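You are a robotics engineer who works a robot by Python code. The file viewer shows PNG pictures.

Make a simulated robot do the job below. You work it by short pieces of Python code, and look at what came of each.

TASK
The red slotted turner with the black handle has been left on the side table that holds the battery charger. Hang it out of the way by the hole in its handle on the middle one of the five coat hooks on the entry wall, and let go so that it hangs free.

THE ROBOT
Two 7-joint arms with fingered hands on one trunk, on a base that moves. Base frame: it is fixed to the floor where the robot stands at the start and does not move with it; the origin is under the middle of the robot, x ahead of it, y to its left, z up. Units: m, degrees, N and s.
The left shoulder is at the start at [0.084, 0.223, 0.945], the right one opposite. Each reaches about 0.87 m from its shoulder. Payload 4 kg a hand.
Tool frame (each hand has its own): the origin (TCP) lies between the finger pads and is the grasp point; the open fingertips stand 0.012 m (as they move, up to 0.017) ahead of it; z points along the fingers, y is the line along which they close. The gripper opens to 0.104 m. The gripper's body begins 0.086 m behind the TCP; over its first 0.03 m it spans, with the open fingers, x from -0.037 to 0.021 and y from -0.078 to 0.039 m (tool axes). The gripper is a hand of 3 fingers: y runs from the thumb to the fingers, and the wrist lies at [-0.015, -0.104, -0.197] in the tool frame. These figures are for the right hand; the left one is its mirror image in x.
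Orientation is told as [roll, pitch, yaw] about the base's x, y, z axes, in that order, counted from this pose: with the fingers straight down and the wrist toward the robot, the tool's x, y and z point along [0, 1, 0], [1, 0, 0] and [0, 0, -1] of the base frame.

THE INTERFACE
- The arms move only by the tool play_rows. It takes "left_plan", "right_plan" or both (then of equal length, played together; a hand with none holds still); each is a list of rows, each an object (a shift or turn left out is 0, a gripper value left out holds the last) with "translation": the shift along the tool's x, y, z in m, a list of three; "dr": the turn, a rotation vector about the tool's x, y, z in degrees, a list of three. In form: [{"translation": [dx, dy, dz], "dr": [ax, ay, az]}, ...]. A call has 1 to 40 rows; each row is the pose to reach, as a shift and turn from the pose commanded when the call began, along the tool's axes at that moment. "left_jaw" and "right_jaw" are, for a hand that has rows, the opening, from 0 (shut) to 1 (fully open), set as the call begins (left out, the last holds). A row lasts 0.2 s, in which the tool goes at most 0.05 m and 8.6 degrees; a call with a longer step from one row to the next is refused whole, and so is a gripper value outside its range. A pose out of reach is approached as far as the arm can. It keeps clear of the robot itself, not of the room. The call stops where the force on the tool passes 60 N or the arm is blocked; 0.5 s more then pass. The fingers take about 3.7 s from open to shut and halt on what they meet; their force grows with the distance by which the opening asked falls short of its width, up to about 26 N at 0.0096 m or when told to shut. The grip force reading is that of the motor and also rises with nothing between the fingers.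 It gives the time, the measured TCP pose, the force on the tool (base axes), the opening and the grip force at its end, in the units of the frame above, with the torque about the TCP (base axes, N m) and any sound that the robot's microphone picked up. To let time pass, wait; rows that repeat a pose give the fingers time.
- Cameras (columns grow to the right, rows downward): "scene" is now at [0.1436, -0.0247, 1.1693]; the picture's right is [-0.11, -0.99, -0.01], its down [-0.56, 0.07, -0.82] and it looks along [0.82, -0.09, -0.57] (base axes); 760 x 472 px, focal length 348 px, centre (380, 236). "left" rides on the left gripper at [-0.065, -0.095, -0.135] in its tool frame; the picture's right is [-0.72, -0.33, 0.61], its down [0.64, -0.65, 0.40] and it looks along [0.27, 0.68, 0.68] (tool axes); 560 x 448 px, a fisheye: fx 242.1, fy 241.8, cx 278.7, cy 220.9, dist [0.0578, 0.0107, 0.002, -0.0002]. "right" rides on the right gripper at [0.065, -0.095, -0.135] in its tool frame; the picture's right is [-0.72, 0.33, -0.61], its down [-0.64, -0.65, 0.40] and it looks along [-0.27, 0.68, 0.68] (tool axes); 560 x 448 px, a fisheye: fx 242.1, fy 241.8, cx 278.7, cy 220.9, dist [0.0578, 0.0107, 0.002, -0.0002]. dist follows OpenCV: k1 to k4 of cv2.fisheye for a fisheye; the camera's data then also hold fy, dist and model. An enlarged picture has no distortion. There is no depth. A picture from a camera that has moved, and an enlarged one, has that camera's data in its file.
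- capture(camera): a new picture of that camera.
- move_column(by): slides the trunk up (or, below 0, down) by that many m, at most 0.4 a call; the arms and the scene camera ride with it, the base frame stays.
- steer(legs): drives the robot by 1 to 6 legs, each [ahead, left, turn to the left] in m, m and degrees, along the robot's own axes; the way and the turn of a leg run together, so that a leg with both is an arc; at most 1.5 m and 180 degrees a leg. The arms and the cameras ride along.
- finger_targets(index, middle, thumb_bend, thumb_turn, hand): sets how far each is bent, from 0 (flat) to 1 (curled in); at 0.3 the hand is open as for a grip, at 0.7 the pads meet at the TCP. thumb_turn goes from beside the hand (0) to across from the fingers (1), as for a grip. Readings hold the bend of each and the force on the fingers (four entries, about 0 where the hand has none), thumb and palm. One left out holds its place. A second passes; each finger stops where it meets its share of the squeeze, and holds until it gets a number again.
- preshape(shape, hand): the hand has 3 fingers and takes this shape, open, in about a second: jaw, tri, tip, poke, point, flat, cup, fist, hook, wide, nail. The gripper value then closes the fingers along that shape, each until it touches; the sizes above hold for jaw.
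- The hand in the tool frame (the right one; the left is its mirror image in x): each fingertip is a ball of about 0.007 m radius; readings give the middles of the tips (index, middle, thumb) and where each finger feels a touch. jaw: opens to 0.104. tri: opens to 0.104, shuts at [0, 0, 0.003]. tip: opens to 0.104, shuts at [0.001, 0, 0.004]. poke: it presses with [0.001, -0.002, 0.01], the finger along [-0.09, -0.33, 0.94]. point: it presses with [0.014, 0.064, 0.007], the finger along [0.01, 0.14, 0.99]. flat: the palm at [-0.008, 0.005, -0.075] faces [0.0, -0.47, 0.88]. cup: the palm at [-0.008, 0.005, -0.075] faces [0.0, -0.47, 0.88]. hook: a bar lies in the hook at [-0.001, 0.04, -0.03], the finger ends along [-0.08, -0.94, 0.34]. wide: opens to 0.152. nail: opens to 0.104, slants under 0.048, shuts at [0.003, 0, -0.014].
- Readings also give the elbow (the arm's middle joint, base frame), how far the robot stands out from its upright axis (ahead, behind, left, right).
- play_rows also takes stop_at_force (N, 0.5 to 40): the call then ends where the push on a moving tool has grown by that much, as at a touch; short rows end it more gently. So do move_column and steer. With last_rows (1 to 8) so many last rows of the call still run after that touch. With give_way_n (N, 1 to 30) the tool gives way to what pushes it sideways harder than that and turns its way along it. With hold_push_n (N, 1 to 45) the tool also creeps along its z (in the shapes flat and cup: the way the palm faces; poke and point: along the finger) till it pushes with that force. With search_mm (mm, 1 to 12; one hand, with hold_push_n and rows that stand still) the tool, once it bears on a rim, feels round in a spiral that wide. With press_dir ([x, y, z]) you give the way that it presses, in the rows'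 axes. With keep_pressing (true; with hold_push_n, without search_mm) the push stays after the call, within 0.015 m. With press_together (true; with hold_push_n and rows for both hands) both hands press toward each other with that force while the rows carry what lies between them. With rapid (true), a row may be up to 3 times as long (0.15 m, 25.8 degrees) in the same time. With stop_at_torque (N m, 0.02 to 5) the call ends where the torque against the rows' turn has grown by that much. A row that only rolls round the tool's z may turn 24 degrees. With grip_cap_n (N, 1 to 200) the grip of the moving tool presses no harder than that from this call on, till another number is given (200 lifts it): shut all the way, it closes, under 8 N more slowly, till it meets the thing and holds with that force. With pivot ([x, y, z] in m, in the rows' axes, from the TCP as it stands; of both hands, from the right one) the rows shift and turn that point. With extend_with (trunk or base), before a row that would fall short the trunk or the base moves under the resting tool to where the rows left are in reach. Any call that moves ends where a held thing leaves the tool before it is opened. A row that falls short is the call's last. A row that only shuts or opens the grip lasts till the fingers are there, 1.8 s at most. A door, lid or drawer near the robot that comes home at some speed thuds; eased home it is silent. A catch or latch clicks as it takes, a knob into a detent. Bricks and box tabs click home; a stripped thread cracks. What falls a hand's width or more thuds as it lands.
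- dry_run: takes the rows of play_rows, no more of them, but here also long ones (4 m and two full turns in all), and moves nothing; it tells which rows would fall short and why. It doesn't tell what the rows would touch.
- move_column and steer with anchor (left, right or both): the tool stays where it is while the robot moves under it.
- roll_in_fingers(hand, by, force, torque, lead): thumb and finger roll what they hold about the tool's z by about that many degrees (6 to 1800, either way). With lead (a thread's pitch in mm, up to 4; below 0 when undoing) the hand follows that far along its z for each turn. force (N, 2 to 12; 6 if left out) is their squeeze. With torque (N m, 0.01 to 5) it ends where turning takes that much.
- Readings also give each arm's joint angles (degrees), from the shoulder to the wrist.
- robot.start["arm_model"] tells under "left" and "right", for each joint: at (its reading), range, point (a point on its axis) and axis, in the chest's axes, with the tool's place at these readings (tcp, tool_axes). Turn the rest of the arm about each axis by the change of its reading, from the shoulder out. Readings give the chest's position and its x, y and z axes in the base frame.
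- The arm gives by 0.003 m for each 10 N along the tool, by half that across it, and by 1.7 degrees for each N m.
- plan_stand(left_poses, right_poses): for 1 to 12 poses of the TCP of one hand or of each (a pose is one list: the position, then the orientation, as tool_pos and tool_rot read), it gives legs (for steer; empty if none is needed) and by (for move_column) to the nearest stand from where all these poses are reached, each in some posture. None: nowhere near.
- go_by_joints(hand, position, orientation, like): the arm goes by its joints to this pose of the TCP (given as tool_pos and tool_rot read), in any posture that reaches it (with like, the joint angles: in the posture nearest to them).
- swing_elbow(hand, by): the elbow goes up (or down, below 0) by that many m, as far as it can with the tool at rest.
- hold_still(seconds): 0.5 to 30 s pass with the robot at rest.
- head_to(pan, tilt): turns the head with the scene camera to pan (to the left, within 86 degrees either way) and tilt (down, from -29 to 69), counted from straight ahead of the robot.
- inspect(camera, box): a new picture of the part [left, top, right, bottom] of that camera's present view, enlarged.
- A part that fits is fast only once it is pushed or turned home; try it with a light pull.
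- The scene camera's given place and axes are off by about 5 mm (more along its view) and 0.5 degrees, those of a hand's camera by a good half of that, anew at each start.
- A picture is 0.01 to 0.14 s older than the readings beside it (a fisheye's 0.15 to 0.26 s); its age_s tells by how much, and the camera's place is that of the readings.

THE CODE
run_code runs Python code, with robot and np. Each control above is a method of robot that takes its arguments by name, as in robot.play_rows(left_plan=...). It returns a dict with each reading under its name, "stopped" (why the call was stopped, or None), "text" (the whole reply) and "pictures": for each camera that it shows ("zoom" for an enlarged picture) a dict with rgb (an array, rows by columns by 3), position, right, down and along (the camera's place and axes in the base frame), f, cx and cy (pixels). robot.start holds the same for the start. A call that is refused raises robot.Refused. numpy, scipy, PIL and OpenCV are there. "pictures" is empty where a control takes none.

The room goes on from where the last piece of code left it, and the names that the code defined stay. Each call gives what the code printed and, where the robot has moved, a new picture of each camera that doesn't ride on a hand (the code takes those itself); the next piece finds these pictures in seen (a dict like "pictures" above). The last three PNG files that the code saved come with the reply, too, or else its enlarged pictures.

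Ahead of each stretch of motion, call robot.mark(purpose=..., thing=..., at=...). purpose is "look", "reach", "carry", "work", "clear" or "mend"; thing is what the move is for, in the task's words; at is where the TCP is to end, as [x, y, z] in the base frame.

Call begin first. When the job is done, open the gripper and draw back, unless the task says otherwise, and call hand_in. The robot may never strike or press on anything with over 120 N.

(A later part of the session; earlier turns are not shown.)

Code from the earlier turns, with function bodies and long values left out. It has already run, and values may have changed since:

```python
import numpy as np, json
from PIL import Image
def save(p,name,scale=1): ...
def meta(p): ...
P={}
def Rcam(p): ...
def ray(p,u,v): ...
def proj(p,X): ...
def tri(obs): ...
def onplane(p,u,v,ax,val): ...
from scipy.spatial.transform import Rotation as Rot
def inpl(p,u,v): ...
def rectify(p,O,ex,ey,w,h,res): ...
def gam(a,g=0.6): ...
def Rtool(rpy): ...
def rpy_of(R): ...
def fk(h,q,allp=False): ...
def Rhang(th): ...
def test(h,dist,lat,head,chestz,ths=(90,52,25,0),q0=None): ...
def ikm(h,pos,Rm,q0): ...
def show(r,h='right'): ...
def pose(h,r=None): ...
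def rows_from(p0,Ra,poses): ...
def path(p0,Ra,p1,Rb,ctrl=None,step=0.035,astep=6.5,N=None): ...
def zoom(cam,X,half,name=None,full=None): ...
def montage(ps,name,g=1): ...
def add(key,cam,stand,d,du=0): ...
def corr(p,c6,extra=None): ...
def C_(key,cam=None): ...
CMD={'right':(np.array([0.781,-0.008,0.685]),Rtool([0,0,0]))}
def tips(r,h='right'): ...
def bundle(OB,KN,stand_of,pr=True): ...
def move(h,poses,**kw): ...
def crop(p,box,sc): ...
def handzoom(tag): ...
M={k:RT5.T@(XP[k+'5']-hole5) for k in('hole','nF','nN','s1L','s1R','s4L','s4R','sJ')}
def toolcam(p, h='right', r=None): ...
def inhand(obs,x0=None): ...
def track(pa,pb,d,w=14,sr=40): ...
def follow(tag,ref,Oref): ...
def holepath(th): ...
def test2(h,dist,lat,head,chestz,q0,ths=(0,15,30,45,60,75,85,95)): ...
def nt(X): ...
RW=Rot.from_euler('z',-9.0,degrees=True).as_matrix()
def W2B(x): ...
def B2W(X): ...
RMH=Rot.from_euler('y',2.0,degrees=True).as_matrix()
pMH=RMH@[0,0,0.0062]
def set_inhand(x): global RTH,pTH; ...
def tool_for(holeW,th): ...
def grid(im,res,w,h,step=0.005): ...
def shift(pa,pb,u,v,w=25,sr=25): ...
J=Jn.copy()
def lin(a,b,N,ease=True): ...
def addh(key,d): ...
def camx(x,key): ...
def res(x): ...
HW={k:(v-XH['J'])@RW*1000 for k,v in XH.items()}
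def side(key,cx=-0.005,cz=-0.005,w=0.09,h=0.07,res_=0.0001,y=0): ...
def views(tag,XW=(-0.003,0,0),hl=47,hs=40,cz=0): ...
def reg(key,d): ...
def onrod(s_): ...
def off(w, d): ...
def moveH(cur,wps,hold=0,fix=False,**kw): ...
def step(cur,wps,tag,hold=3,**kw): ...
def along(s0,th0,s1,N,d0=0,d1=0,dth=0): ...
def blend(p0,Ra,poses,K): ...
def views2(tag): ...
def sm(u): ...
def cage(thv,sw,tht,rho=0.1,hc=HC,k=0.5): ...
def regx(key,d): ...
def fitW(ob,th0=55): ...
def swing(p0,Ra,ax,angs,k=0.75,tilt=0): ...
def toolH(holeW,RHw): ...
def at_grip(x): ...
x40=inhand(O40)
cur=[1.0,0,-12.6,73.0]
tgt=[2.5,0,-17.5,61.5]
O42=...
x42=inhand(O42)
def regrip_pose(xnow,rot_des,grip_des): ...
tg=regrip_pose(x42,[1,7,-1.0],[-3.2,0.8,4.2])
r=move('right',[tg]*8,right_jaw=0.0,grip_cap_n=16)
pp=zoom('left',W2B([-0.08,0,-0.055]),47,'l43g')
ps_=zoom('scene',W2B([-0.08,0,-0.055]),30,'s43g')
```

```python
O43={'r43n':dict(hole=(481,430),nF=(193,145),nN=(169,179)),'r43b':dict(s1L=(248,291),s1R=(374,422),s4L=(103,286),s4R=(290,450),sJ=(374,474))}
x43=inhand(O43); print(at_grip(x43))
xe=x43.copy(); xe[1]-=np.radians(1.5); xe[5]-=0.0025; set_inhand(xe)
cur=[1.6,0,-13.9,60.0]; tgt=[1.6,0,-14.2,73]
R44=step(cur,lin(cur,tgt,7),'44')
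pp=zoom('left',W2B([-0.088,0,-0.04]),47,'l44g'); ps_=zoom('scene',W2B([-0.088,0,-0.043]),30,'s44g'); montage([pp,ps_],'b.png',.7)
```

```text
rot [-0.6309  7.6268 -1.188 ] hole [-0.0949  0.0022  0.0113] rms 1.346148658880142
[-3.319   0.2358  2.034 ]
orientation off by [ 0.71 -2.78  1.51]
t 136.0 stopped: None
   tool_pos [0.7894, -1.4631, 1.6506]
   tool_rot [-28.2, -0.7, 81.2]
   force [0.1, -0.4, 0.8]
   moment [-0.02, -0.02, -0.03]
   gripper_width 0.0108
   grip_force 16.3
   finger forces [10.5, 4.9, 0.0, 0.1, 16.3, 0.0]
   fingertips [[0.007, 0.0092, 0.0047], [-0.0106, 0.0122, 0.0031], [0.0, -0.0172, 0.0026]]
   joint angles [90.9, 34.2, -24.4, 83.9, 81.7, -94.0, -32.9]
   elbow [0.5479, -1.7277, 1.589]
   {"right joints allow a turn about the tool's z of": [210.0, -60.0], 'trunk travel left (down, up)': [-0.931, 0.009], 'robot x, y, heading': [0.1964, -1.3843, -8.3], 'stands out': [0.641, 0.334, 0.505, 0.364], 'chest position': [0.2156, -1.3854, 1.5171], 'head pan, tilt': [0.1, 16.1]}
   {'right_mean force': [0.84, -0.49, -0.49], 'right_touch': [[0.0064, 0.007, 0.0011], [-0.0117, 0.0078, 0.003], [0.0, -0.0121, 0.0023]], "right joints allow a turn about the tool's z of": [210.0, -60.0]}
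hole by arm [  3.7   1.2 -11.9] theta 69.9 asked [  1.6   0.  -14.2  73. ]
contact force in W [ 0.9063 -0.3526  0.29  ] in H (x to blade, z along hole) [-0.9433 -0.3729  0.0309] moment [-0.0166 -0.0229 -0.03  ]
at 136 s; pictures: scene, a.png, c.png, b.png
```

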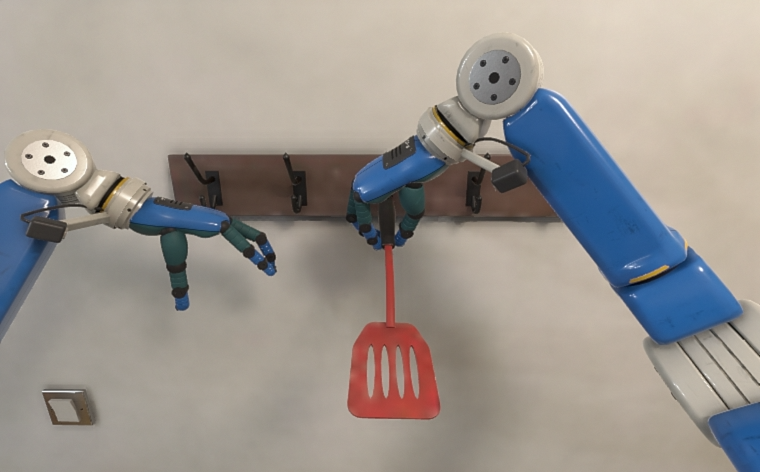

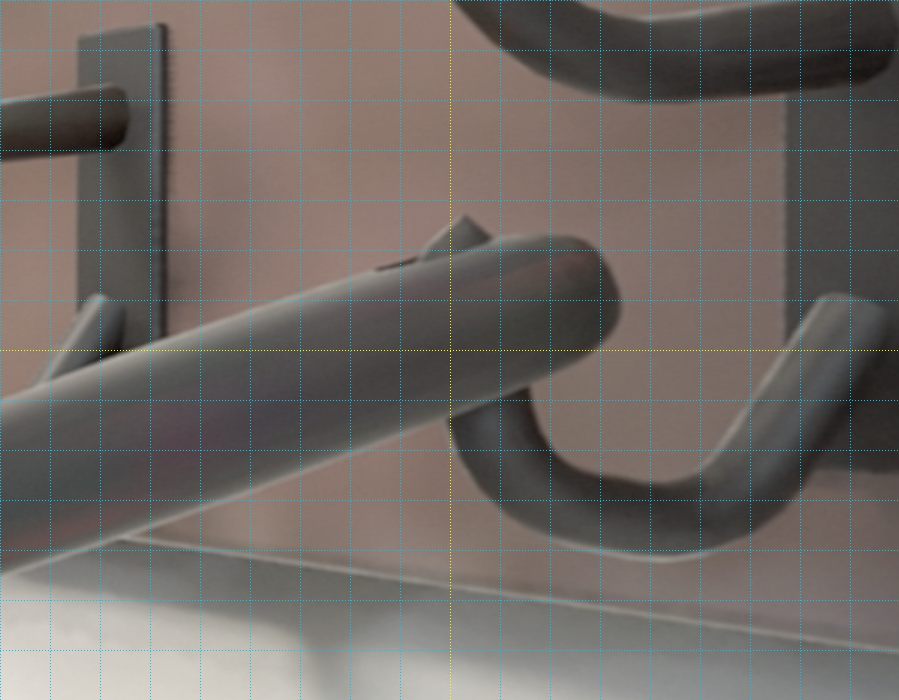

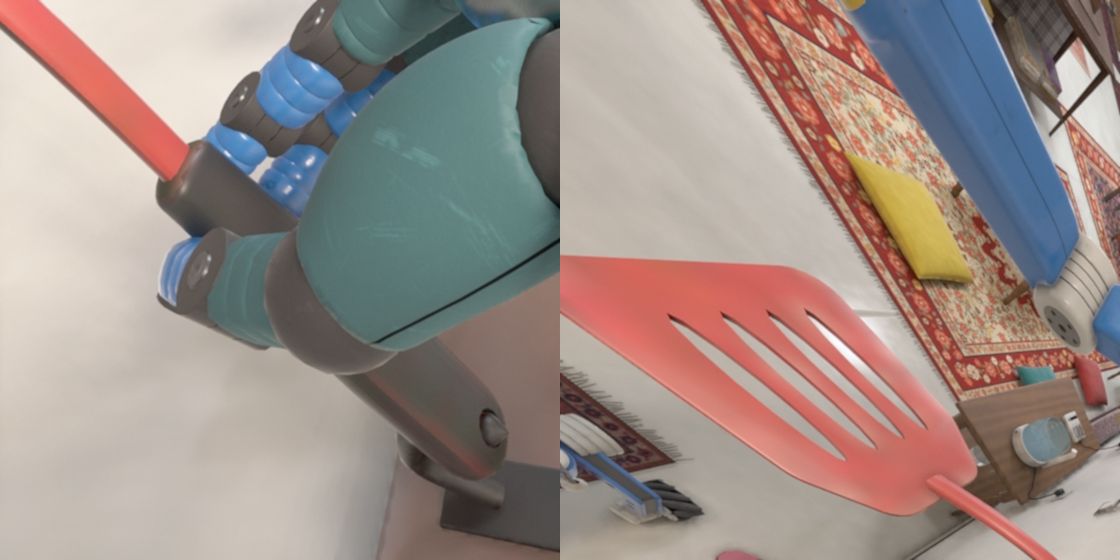

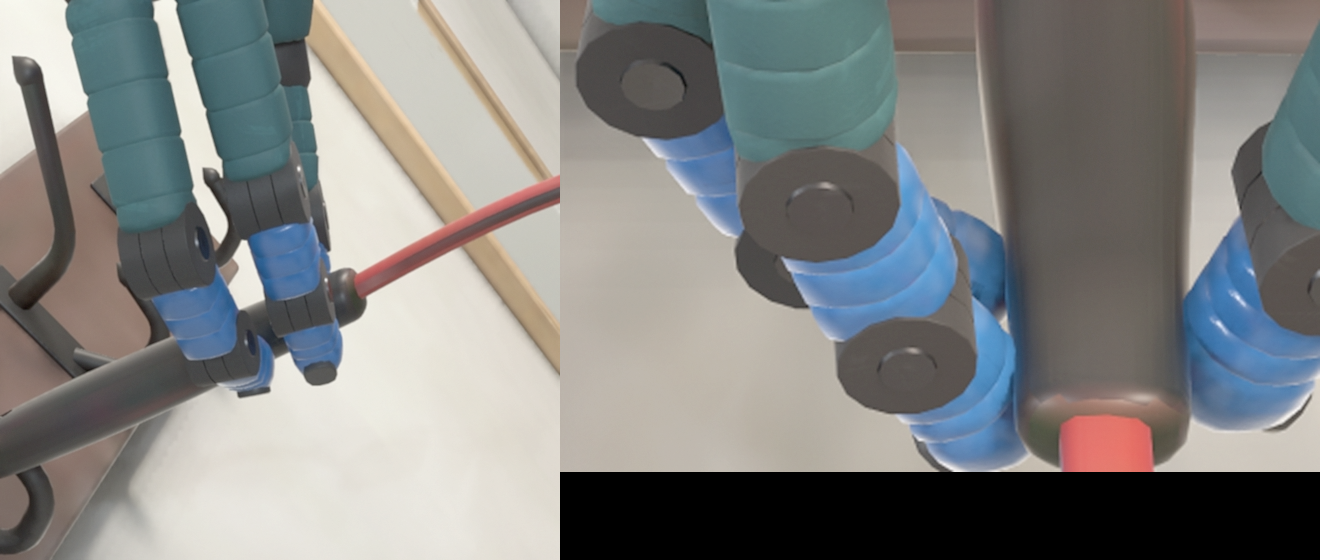

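```python
import inspect as _i
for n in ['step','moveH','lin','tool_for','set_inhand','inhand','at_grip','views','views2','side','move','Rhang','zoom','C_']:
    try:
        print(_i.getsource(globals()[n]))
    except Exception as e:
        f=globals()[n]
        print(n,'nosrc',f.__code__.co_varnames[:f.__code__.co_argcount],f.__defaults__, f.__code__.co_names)
print(O44)
x44=inhand(O44)
print(x44)
print(HW)
print(J,RW)
```

```text
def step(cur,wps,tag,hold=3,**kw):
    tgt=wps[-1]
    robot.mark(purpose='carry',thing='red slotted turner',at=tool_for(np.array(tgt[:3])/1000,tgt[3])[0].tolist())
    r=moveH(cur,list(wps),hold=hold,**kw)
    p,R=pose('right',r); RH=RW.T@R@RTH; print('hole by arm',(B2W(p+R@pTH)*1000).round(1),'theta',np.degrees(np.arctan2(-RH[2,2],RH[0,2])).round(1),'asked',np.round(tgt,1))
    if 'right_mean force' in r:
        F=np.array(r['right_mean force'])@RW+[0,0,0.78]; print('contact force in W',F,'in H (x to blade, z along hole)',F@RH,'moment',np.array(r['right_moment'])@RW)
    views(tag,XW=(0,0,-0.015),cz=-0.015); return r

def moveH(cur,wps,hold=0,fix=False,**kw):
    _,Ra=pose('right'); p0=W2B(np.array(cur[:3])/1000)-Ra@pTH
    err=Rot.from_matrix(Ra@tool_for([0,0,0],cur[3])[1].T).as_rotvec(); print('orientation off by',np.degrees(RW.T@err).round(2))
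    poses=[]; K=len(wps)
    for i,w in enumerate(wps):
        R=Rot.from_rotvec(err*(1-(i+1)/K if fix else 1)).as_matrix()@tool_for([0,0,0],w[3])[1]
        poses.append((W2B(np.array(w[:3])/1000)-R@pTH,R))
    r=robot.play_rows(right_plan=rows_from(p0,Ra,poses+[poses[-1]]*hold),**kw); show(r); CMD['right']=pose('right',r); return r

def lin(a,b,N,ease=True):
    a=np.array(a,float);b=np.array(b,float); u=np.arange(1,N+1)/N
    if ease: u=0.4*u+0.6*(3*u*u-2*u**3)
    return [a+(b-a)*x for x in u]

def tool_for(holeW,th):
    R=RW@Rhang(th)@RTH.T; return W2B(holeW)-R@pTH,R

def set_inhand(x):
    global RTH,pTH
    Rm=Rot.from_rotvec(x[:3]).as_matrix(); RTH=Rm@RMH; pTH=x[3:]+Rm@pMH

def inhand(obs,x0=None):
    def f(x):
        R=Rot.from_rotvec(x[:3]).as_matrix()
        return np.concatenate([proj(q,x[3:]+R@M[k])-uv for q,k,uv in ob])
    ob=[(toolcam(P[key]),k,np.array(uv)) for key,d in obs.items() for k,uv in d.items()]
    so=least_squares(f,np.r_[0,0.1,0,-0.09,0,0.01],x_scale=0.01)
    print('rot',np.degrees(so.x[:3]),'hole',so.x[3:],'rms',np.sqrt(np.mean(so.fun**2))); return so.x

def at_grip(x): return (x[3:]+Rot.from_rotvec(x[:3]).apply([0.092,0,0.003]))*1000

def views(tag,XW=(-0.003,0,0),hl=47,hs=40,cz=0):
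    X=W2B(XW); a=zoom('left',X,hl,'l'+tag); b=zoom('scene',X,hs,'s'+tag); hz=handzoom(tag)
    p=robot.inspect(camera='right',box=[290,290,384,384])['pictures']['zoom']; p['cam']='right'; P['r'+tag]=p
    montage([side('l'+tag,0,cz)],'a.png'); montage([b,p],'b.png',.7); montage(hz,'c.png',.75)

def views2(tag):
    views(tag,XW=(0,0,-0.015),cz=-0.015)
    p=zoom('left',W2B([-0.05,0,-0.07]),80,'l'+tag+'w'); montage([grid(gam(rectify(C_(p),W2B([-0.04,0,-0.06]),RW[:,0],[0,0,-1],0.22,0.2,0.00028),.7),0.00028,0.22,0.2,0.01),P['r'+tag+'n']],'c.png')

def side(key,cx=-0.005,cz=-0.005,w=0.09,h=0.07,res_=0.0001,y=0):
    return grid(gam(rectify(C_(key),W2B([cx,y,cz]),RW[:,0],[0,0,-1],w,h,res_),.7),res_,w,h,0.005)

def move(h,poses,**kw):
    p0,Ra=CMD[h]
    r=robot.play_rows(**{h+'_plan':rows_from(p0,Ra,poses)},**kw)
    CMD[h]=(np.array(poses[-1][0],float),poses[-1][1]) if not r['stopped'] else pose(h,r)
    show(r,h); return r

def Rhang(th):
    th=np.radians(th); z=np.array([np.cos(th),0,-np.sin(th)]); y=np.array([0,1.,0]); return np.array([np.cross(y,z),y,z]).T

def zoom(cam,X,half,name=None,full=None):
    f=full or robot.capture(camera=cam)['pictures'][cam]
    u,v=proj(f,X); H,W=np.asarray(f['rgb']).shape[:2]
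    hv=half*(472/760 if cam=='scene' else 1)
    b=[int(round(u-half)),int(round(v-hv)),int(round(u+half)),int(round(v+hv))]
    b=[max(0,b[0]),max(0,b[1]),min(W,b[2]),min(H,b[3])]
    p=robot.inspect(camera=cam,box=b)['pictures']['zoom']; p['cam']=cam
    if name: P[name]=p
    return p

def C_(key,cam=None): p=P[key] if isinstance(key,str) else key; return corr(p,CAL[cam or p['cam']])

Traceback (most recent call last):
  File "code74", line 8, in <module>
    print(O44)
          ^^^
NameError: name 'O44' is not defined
at 136 s; pictures: none, as the robot has not moved
```

```python
print(M.keys()); print([k for k in P if k.startswith('r44') or k.startswith('r43')])
try: print(O43)
except Exception as e: print(e)
O44={'r44n':{'hole':(491,429),'nF':(190,146),'nN':(167,181)},'r44b':{'s1L':(245,310),'s1R':(371,432),'s4L':(106,314),'s4R':(288,462),'sJ':(371,480)}}
x44=inhand(O44)
print(x44, at_grip(x44))
print(HW)
print(J,RW)
print(M)
print(RMH,pMH,RTH,pTH)
views('45',XW=(0,0,-0.015),cz=-0.015)
```

```text
dict_keys(['hole', 'nF', 'nN', 's1L', 's1R', 's4L', 's4R', 'sJ', 'nC'])
['r43n', 'r43b', 'r43', 'r44n', 'r44b', 'r44']
{'r43n': {'hole': (481, 430), 'nF': (193, 145), 'nN': (169, 179)}, 'r43b': {'s1L': (248, 291), 's1R': (374, 422), 's4L': (103, 286), 's4R': (290, 450), 'sJ': (374, 474)}}
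rot [-1.4168  5.5037 -1.5839] hole [-0.0952  0.0027  0.008 ] rms 1.6007227713018004
[-0.0247  0.0961 -0.0276 -0.0952  0.0027  0.008 ] [-3.3948  0.0891  2.1883]
{'BL': array([ 40.4698,  10.3671, -25.4486]), 'BR': array([ 41.8425, -10.4972, -26.0269]), 'J': array([0., 0., 0.]), 'TL': array([41.0999, 10.9139, 30.6675]), 'TR': array([ 40.9771, -10.7217,  30.7559]), 'U': array([-22.8908,   0.103 ,  62.9008]), 'h17': array([-56.8578,  -6.6502,  13.5593]), 'h19': array([-23.3533,  -1.3693,  14.676 ])}
[ 0.8746 -1.4757  1.6938] [[ 0.9877  0.1564  0.    ]
 [-0.1564  0.9877 -0.    ]
 [-0.      0.      1.    ]]
{'hole': array([0., 0., 0.]), 'nF': array([0.1123, 0.0048, 0.0008]), 'nN': array([ 0.1127, -0.0042,  0.0036]), 's1L': array([0.304 , 0.0197, 0.0041]), 's1R': array([0.2493, 0.019 , 0.0077]), 's4L': array([ 0.3041, -0.0197,  0.0043]), 's4R': array([ 0.2489, -0.0195,  0.0089]), 'sJ': array([ 0.229 , -0.0015,  0.0077]), 'nC': array([0.1125, 0.0003, 0.0022])}
[[ 0.9994  0.      0.0349]
 [ 0.      1.      0.    ]
 [-0.0349  0.      0.9994]] [0.0002 0.     0.0062] [[ 0.9897  0.0201  0.1415]
 [-0.0216  0.9997  0.0091]
 [-0.1412 -0.0121  0.9899]] [-0.094   0.0022  0.0149]
at 136 s; pictures: a.png, b.png, c.png
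```

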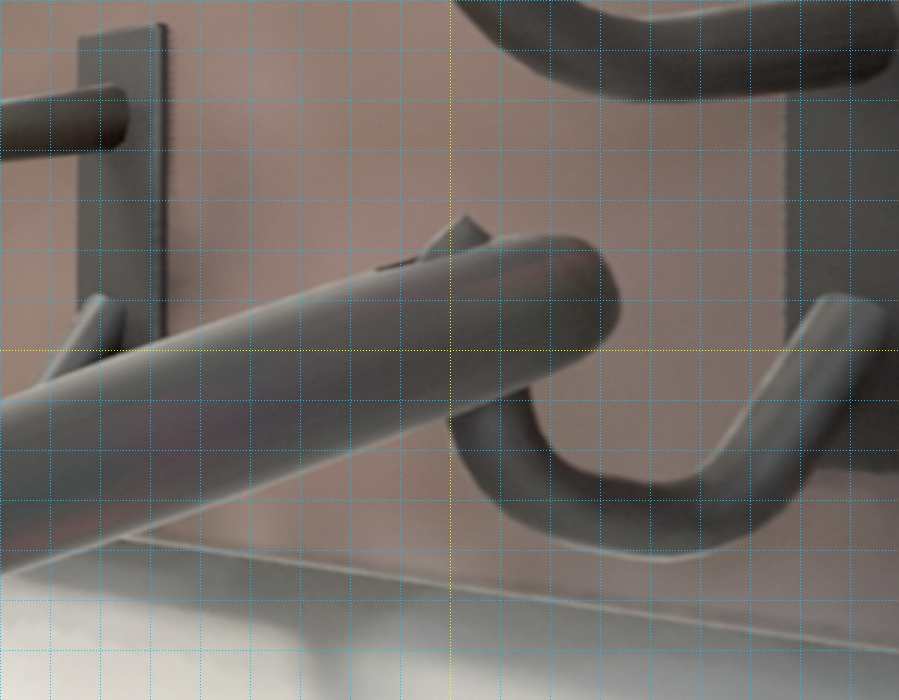

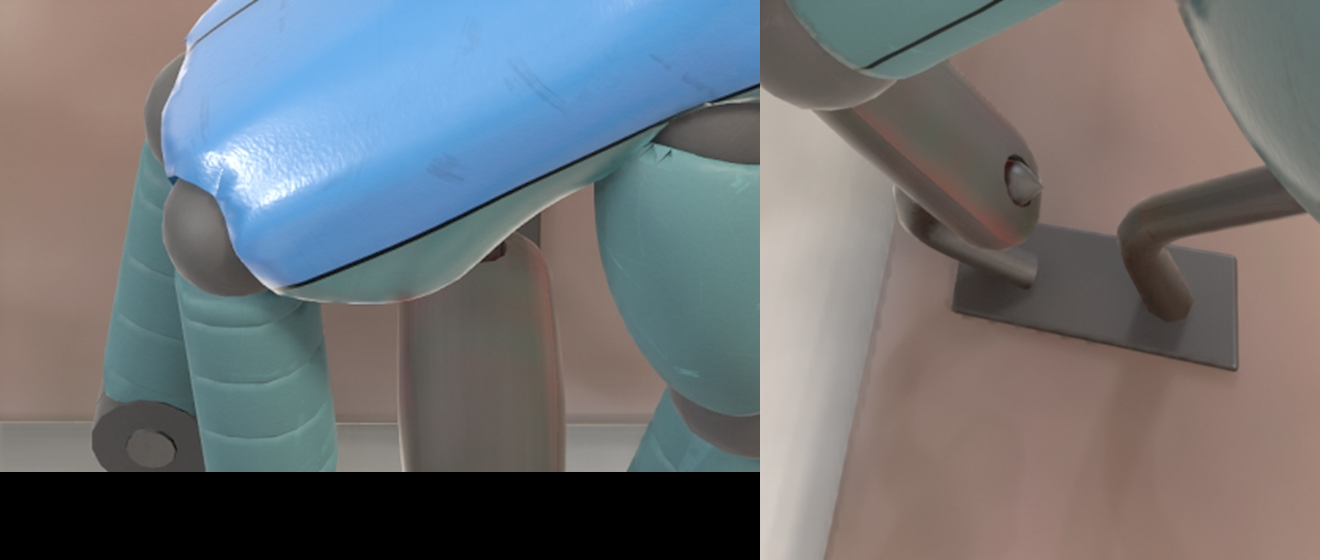

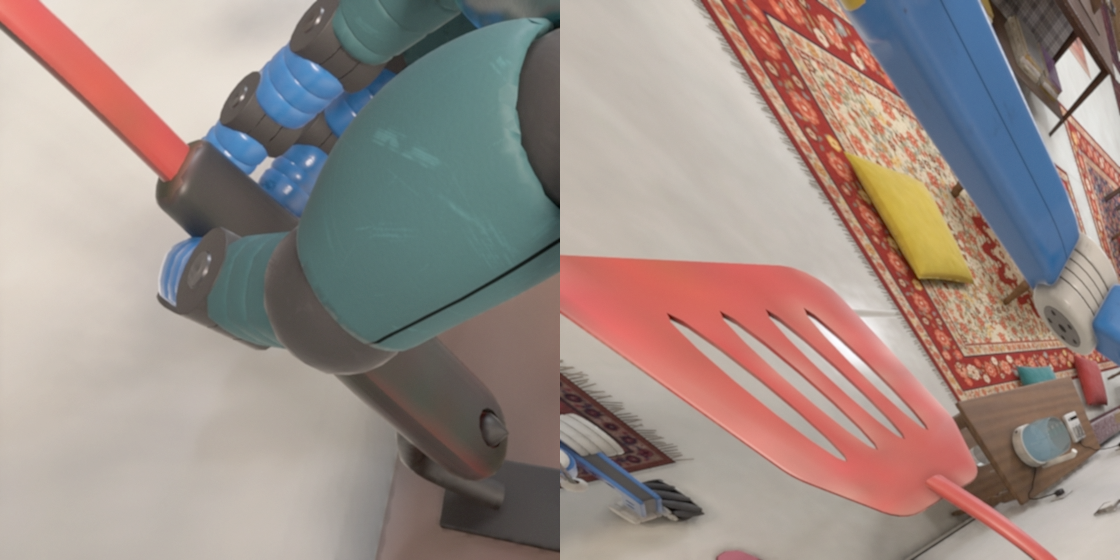

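```python
set_inhand(x44)
p,R=pose('right'); RH=RW.T@R@RTH; th0=np.degrees(np.arctan2(-RH[2,2],RH[0,2])); print((B2W(p+R@pTH)*1000).round(1),th0)
cur=[0,-0.2,-10.8,th0]
wps=lin(cur,[-0.4,-1.0,-5.0,73],3,ease=False)+lin([-0.4,-1.0,-5.0,73],[-1.6,-1.2,0,74],3,ease=False)
print(np.round(wps,1))
r=step(cur,wps,'46',hold=3,stop_at_force=2.0)
```

```text
[  3.7   1.8 -11. ] 69.32279072191515
[[-0.1 -0.5 -8.9 70.5]
 [-0.3 -0.7 -6.9 71.8]
 [-0.4 -1.  -5.  73. ]
 [-0.8 -1.1 -3.3 73.3]
 [-1.2 -1.1 -1.7 73.7]
 [-1.6 -1.2  0.  74. ]]
orientation off by [ 1.3  -0.03  2.24]
t 138.0 stopped: None
   tool_pos [0.786, -1.4649, 1.6684]
   tool_rot [-23.4, -0.6, 81.6]
   force [-0.1, -0.2, -1.3]
   moment [0.02, -0.04, -0.04]
   gripper_width 0.0108
   grip_force 16.0
   finger forces [10.3, 5.1, 0.0, 0.1, 16.4, 0.0]
   fingertips [[0.0056, 0.0089, 0.0042], [-0.0106, 0.0122, 0.0031], [0.0, -0.0172, 0.0026]]
   joint angles [94.8, 32.9, -23.9, 77.0, 84.8, -97.5, -33.1]
   elbow [0.5485, -1.7133, 1.6095]
   {"right joints allow a turn about the tool's z of": [190.0, -50.0], 'trunk travel left (down, up)': [-0.931, 0.009], 'robot x, y, heading': [0.1964, -1.3843, -8.3], 'stands out': [0.641, 0.334, 0.505, 0.351], 'chest position': [0.2151, -1.3853, 1.5171], 'head pan, tilt': [0.1, 16.1]}
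   {'right_mean force': [0.11, 0.12, -0.95], 'right_touch': [[0.0068, 0.0065, 0.0021], [-0.0123, 0.0086, 0.003], [-0.0002, -0.0123, 0.0027]], "right joints allow a turn about the tool's z of": [190.0, -50.0]}
hole by arm [ 3.   0.3 -0.9] theta 74.1 asked [-1.6 -1.2  0.  74. ]
contact force in W [ 0.0899  0.1357 -0.17  ] in H (x to blade, z along hole) [-0.0447  0.1275  0.1928] moment [ 0.026  -0.0364 -0.04  ]
at 138 s; pictures: scene, a.png, b.png, c.png
```

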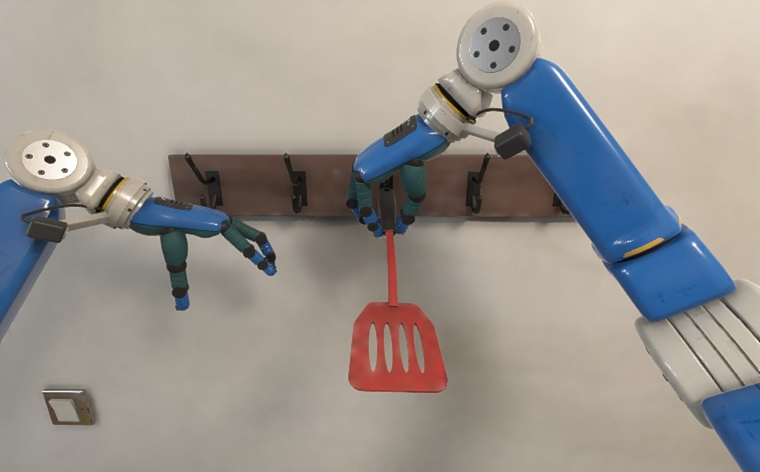

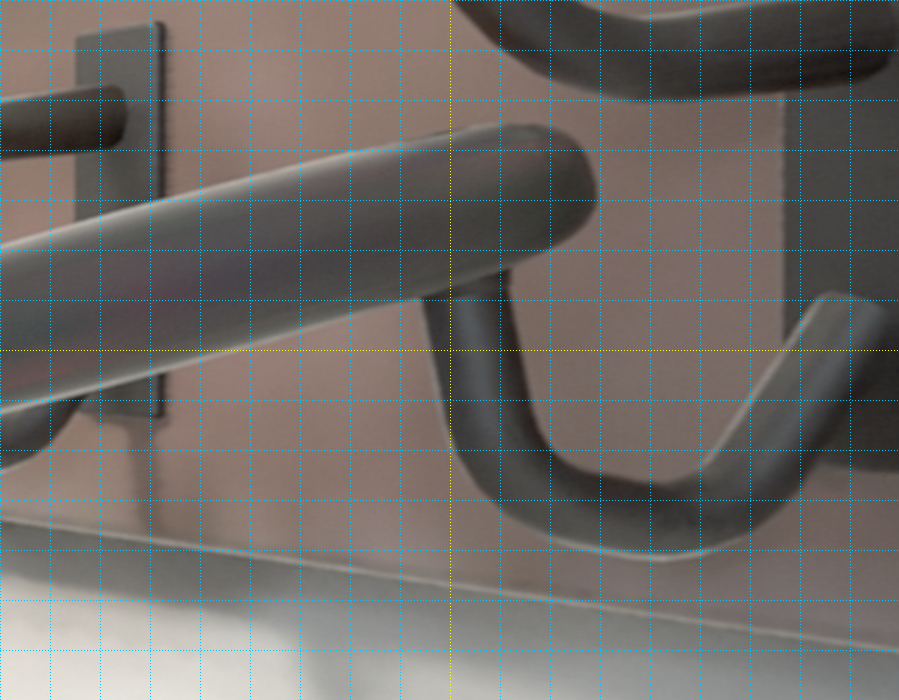

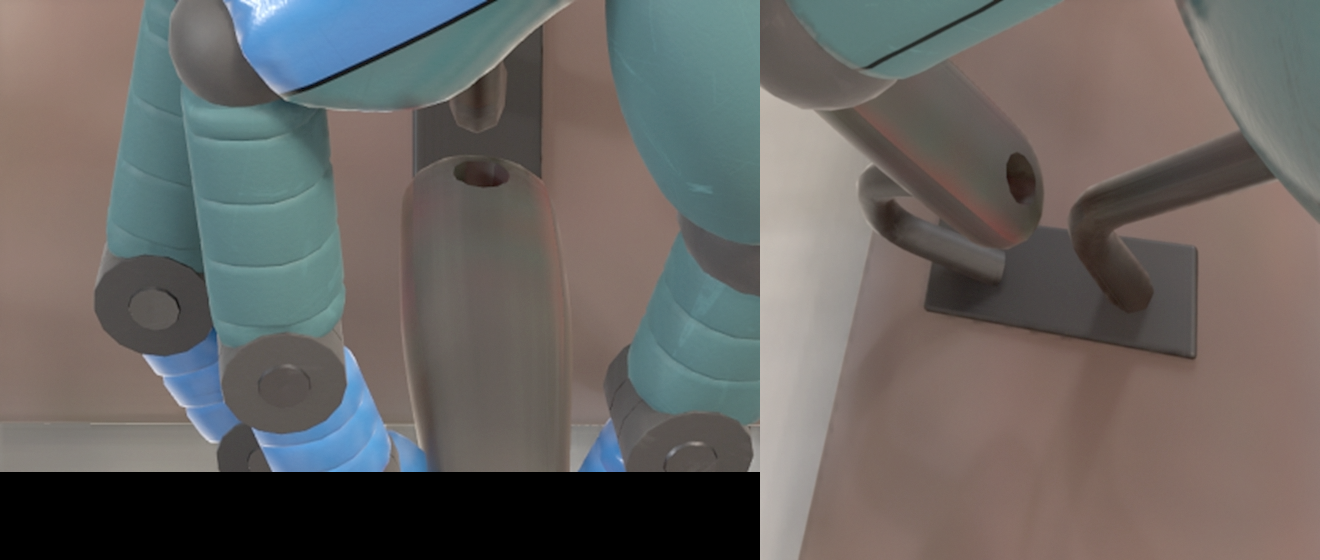

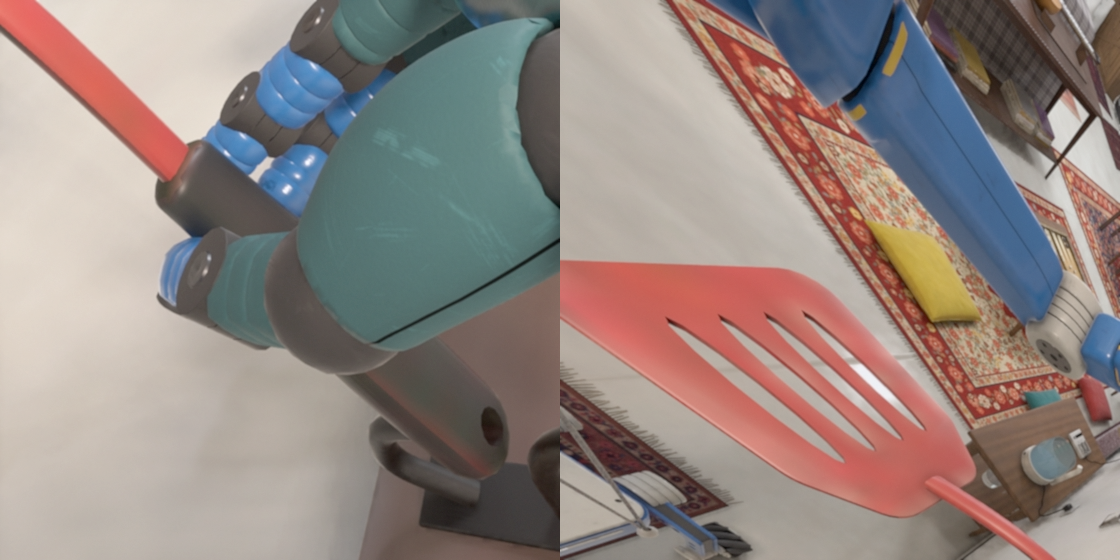

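```python
from scipy.interpolate import PchipInterpolator
cur=[-1.6,0,0,74.1]
K=np.array([cur,[-3.2,0,3.8,75],[-5.2,0,6.6,75],[-10,0,9.5,74.5],[-20,0,13,73],[-40,0,26,66],[-55,0,48,57],[-51,0,64,51.5],[-36.8,0,72.3,49]])
tk=np.array([0,2,3.7,5.7,8,11.5,15.5,19,23])
f=PchipInterpolator(tk,K); wps=list(f(np.arange(1,24)))
print(np.round(wps,1))
def poses_for(cur,wps,fix):
    _,Ra=pose('right'); p0=W2B(np.array(cur[:3])/1000)-Ra@pTH
    err=Rot.from_matrix(Ra@tool_for([0,0,0],cur[3])[1].T).as_rotvec(); poses=[]; K=len(wps)
    for i,w in enumerate(wps):
        R=Rot.from_rotvec(err*(1-(i+1)/K if fix else 1)).as_matrix()@tool_for([0,0,0],w[3])[1]
        poses.append((W2B(np.array(w[:3])/1000)-R@pTH,R))
    return rows_from(p0,Ra,poses)
ext=wps+lin(wps[-1],[-23,0,56.5,49],3)+lin([-23,0,56.5,49],[3,0,23,49],5)+lin([3,0,23,49],[8,0,19,30],4)
d=robot.dry_run(right_plan=poses_for(cur,ext,True)); print(d['text'])
print([ (j['range']) for j in robot.start['arm_model']['right']['joints']] if 'joints' in robot.start['arm_model']['right'] else robot.start['arm_model']['right'].keys())
```

```text
[[ -2.3   0.    2.   74.7]
 [ -3.2   0.    3.8  75. ]
 [ -4.2   0.    5.5  75. ]
 [ -5.7   0.    7.1  75. ]
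 [ -8.    0.    8.5  74.7]
 [-11.    0.    9.9  74.4]
 [-15.2   0.   11.3  73.8]
 [-20.    0.   13.   73. ]
 [-25.5   0.   15.7  71.6]
 [-31.7   0.   19.5  69.4]
 [-37.5   0.   23.8  67.1]
 [-42.4   0.   28.4  64.9]
 [-47.4   0.   33.8  62.6]
 [-51.9   0.   39.7  60.2]
 [-54.6   0.   45.4  58. ]
 [-54.9   0.   50.5  56.1]
 [-54.1   0.   55.7  54.3]
 [-52.7   0.   60.4  52.7]
 [-51.    0.   64.   51.5]
 [-48.7   0.   66.8  50.6]
 [-45.5   0.   69.2  49.9]
 [-41.4   0.   71.1  49.3]
 [-36.8   0.   72.3  49. ]]
every row is in reach
right fingertips at the last pose, as now bent (base frame): [[0.841, -1.46, 1.623], [0.847, -1.458, 1.64], [0.838, -1.486, 1.629]]
dict_keys(['at', 'range', 'point', 'axis', 'slides', 'tcp', 'tool_axes'])
at 138 s; pictures: scene
```

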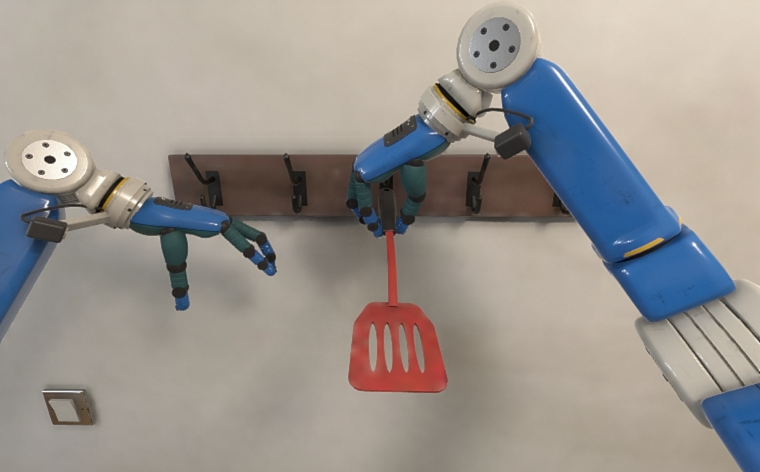

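```python
def viewsU(tag,XW=(-0.022,0,0.056),hl=47,hs=40):
    X=W2B(XW); a=zoom('left',X,hl,'l'+tag); b=zoom('scene',X,hs,'s'+tag); hz=handzoom(tag)
    p=robot.inspect(camera='right',box=[290,290,384,384])['pictures']['zoom']; p['cam']='right'; P['r'+tag]=p
    montage([side('l'+tag,round(XW[0]*200)/200,round(XW[2]*200)/200)],'a.png'); montage([b,p],'b.png',.7); montage(hz,'c.png',.75)
def stepU(cur,wps,tag,hold=3,XW=(-0.02,0,0.055),purpose='carry',**kw):
    tgt=wps[-1]
    robot.mark(purpose=purpose,thing='red slotted turner',at=tool_for(np.array(tgt[:3])/1000,tgt[3])[0].tolist())
    r=moveH(cur,list(wps),hold=hold,**kw)
    p,R=pose('right',r); RH=RW.T@R@RTH; print('hole by arm',(B2W(p+R@pTH)*1000).round(1),'theta',np.degrees(np.arctan2(-RH[2,2],RH[0,2])).round(1),'asked',np.round(tgt,1))
    if 'right_mean force' in r:
        F=np.array(r['right_mean force'])@RW+[0,0,0.78]; print('contact force in W',F,'in H (x to blade, z along hole)',F@RH,'moment',np.array(r['right_moment'])@RW)
    viewsU(tag,XW=XW); return r
r=stepU(cur,wps,'47',hold=3,fix=True,purpose='mend',stop_at_force=2.0)
```

```text
orientation off by [1.37 0.   2.58]
t 143.4 stopped: None
   tool_pos [0.7699, -1.4584, 1.7051]
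   tool_rot [-48.7, -0.1, 78.5]
   force [0.2, 0.7, -1.5]
   moment [0.0, -0.04, -0.01]
   gripper_width 0.0108
   grip_force 15.9
   finger forces [10.4, 4.8, 0.1, 0.0, 16.3, 0.1]
   fingertips [[0.0056, 0.0089, 0.0042], [-0.0106, 0.0122, 0.0031], [0.0, -0.0172, 0.0026]]
   joint angles [93.4, 38.0, -25.3, 97.8, 70.5, -90.0, -30.3]
   elbow [0.5401, -1.7414, 1.6103]
   {"right joints allow a turn about the tool's z of": [100.0, -140.0], 'trunk travel left (down, up)': [-0.931, 0.009], 'robot x, y, heading': [0.1964, -1.3843, -8.3], 'stands out': [0.641, 0.334, 0.505, 0.376], 'chest position': [0.217, -1.3846, 1.5181], 'head pan, tilt': [0.1, 16.1]}
   {'right_mean force': [0.2, -0.21, -0.59], 'right_touch': [[0.0063, 0.0062, -0.0001], [-0.0112, 0.0079, 0.0034], [0.0004, -0.0112, 0.0026]], "right joints allow a turn about the tool's z of": [100.0, -140.0]}
hole by arm [-33.2   0.2  72.9] theta 48.8 asked [-36.8   0.   72.3  49. ]
contact force in W [ 0.2304 -0.1761  0.19  ] in H (x to blade, z along hole) [-0.2993 -0.1748  0.0097] moment [ 0.0063 -0.0395 -0.01  ]
at 143 s; pictures: scene, a.png, b.png, c.png
```

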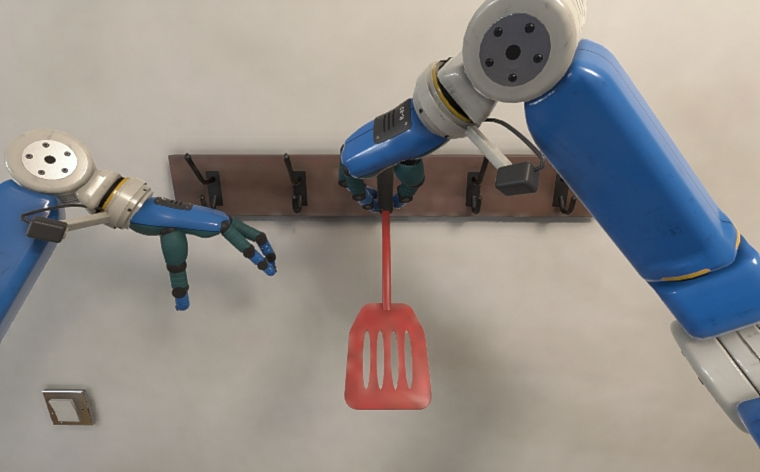

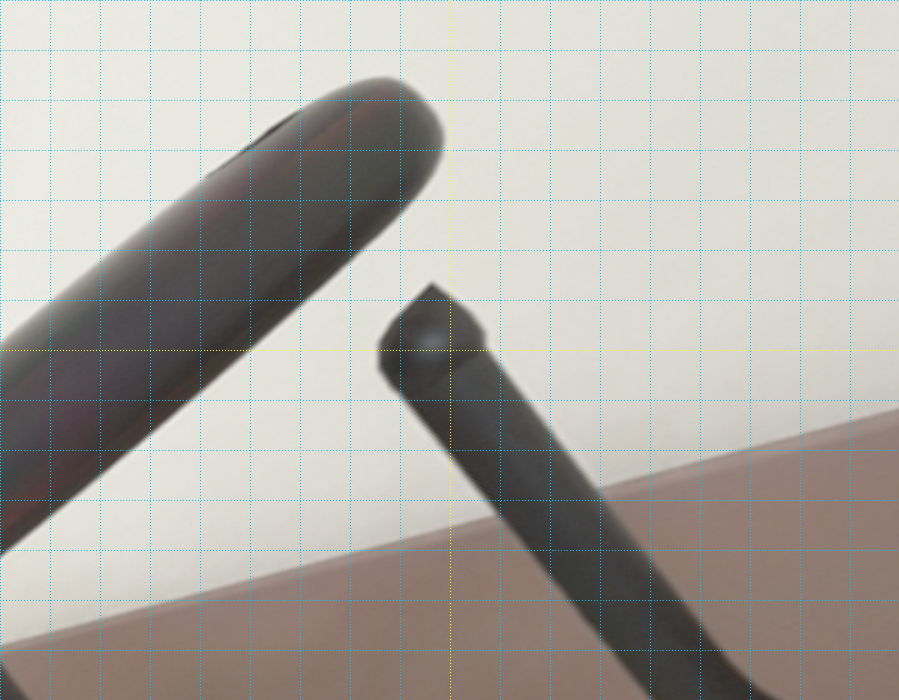

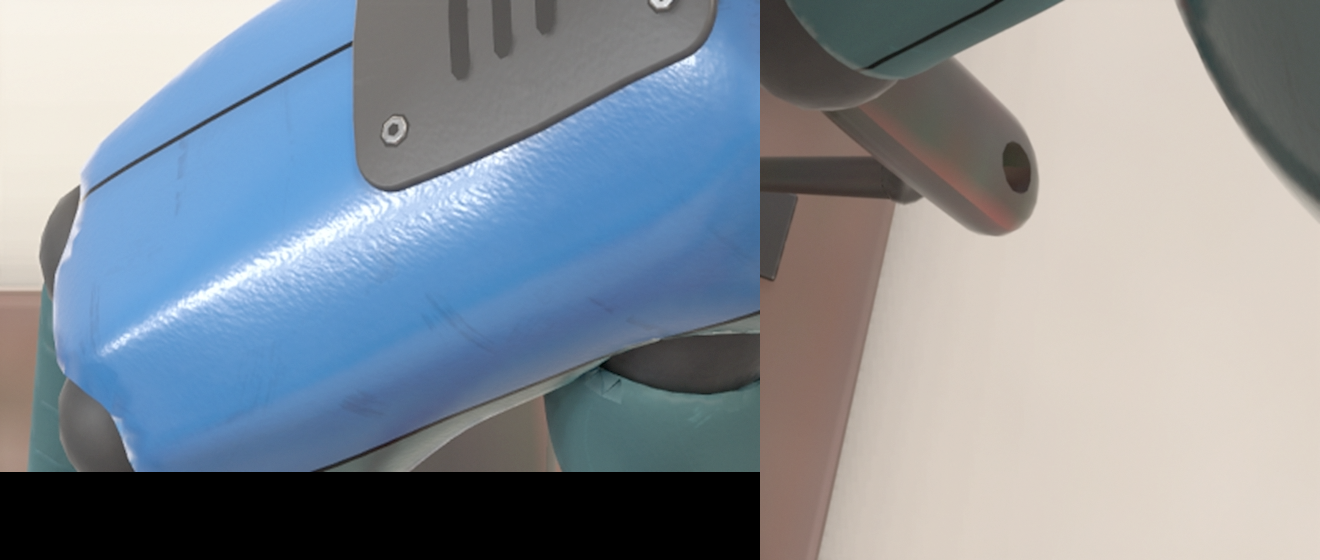

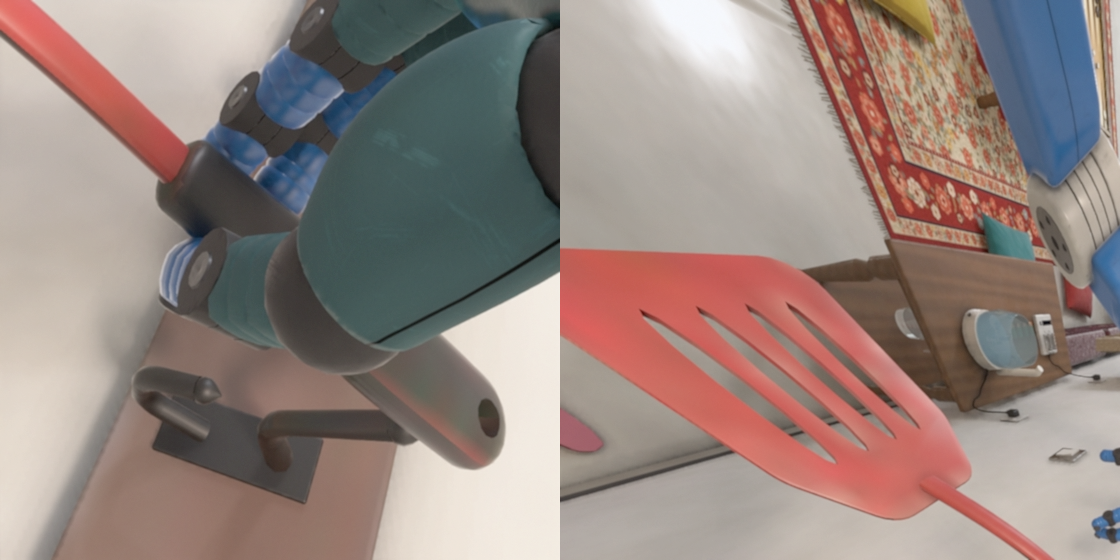

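```python
p=robot.inspect(camera='right',box=[238,275,348,345])['pictures']['zoom']; p['cam']='right'; P['r47h']=p
print(np.asarray(p['rgb']).shape)
im=Image.fromarray(gam(np.asarray(p['rgb']).astype(np.uint8),.7)); im=im.resize((im.width*2,im.height*2),Image.BICUBIC); im.save('a.png')
p=robot.inspect(camera='right',box=[285,290,345,340])['pictures']['zoom']; p['cam']='right'; P['r47k']=p
print(np.asarray(p['rgb']).shape)
im=Image.fromarray(gam(np.asarray(p['rgb']).astype(np.uint8),.7)); im=im.resize((im.width*2,im.height*2),Image.BICUBIC); im.save('b.png')
im=Image.fromarray(gam(np.asarray(P['l47']['rgb']).astype(np.uint8),.7)); im=im.resize((im.width*2,im.height*2),Image.BICUBIC); im.save('c.png')
print(B2W(C_('r47h')['position'])*1000, B2W(C_('l47')['position'])*1000, B2W(C_('s47')['position'])*1000)
```

```text
(560, 560, 3)
(560, 560, 3)
[-257.0972  -86.7761   53.5821] [-198.9889  305.1707   -9.0943] [-527.9096   -1.4676   87.5537]
at 143 s; pictures: a.png, b.png, c.png
```

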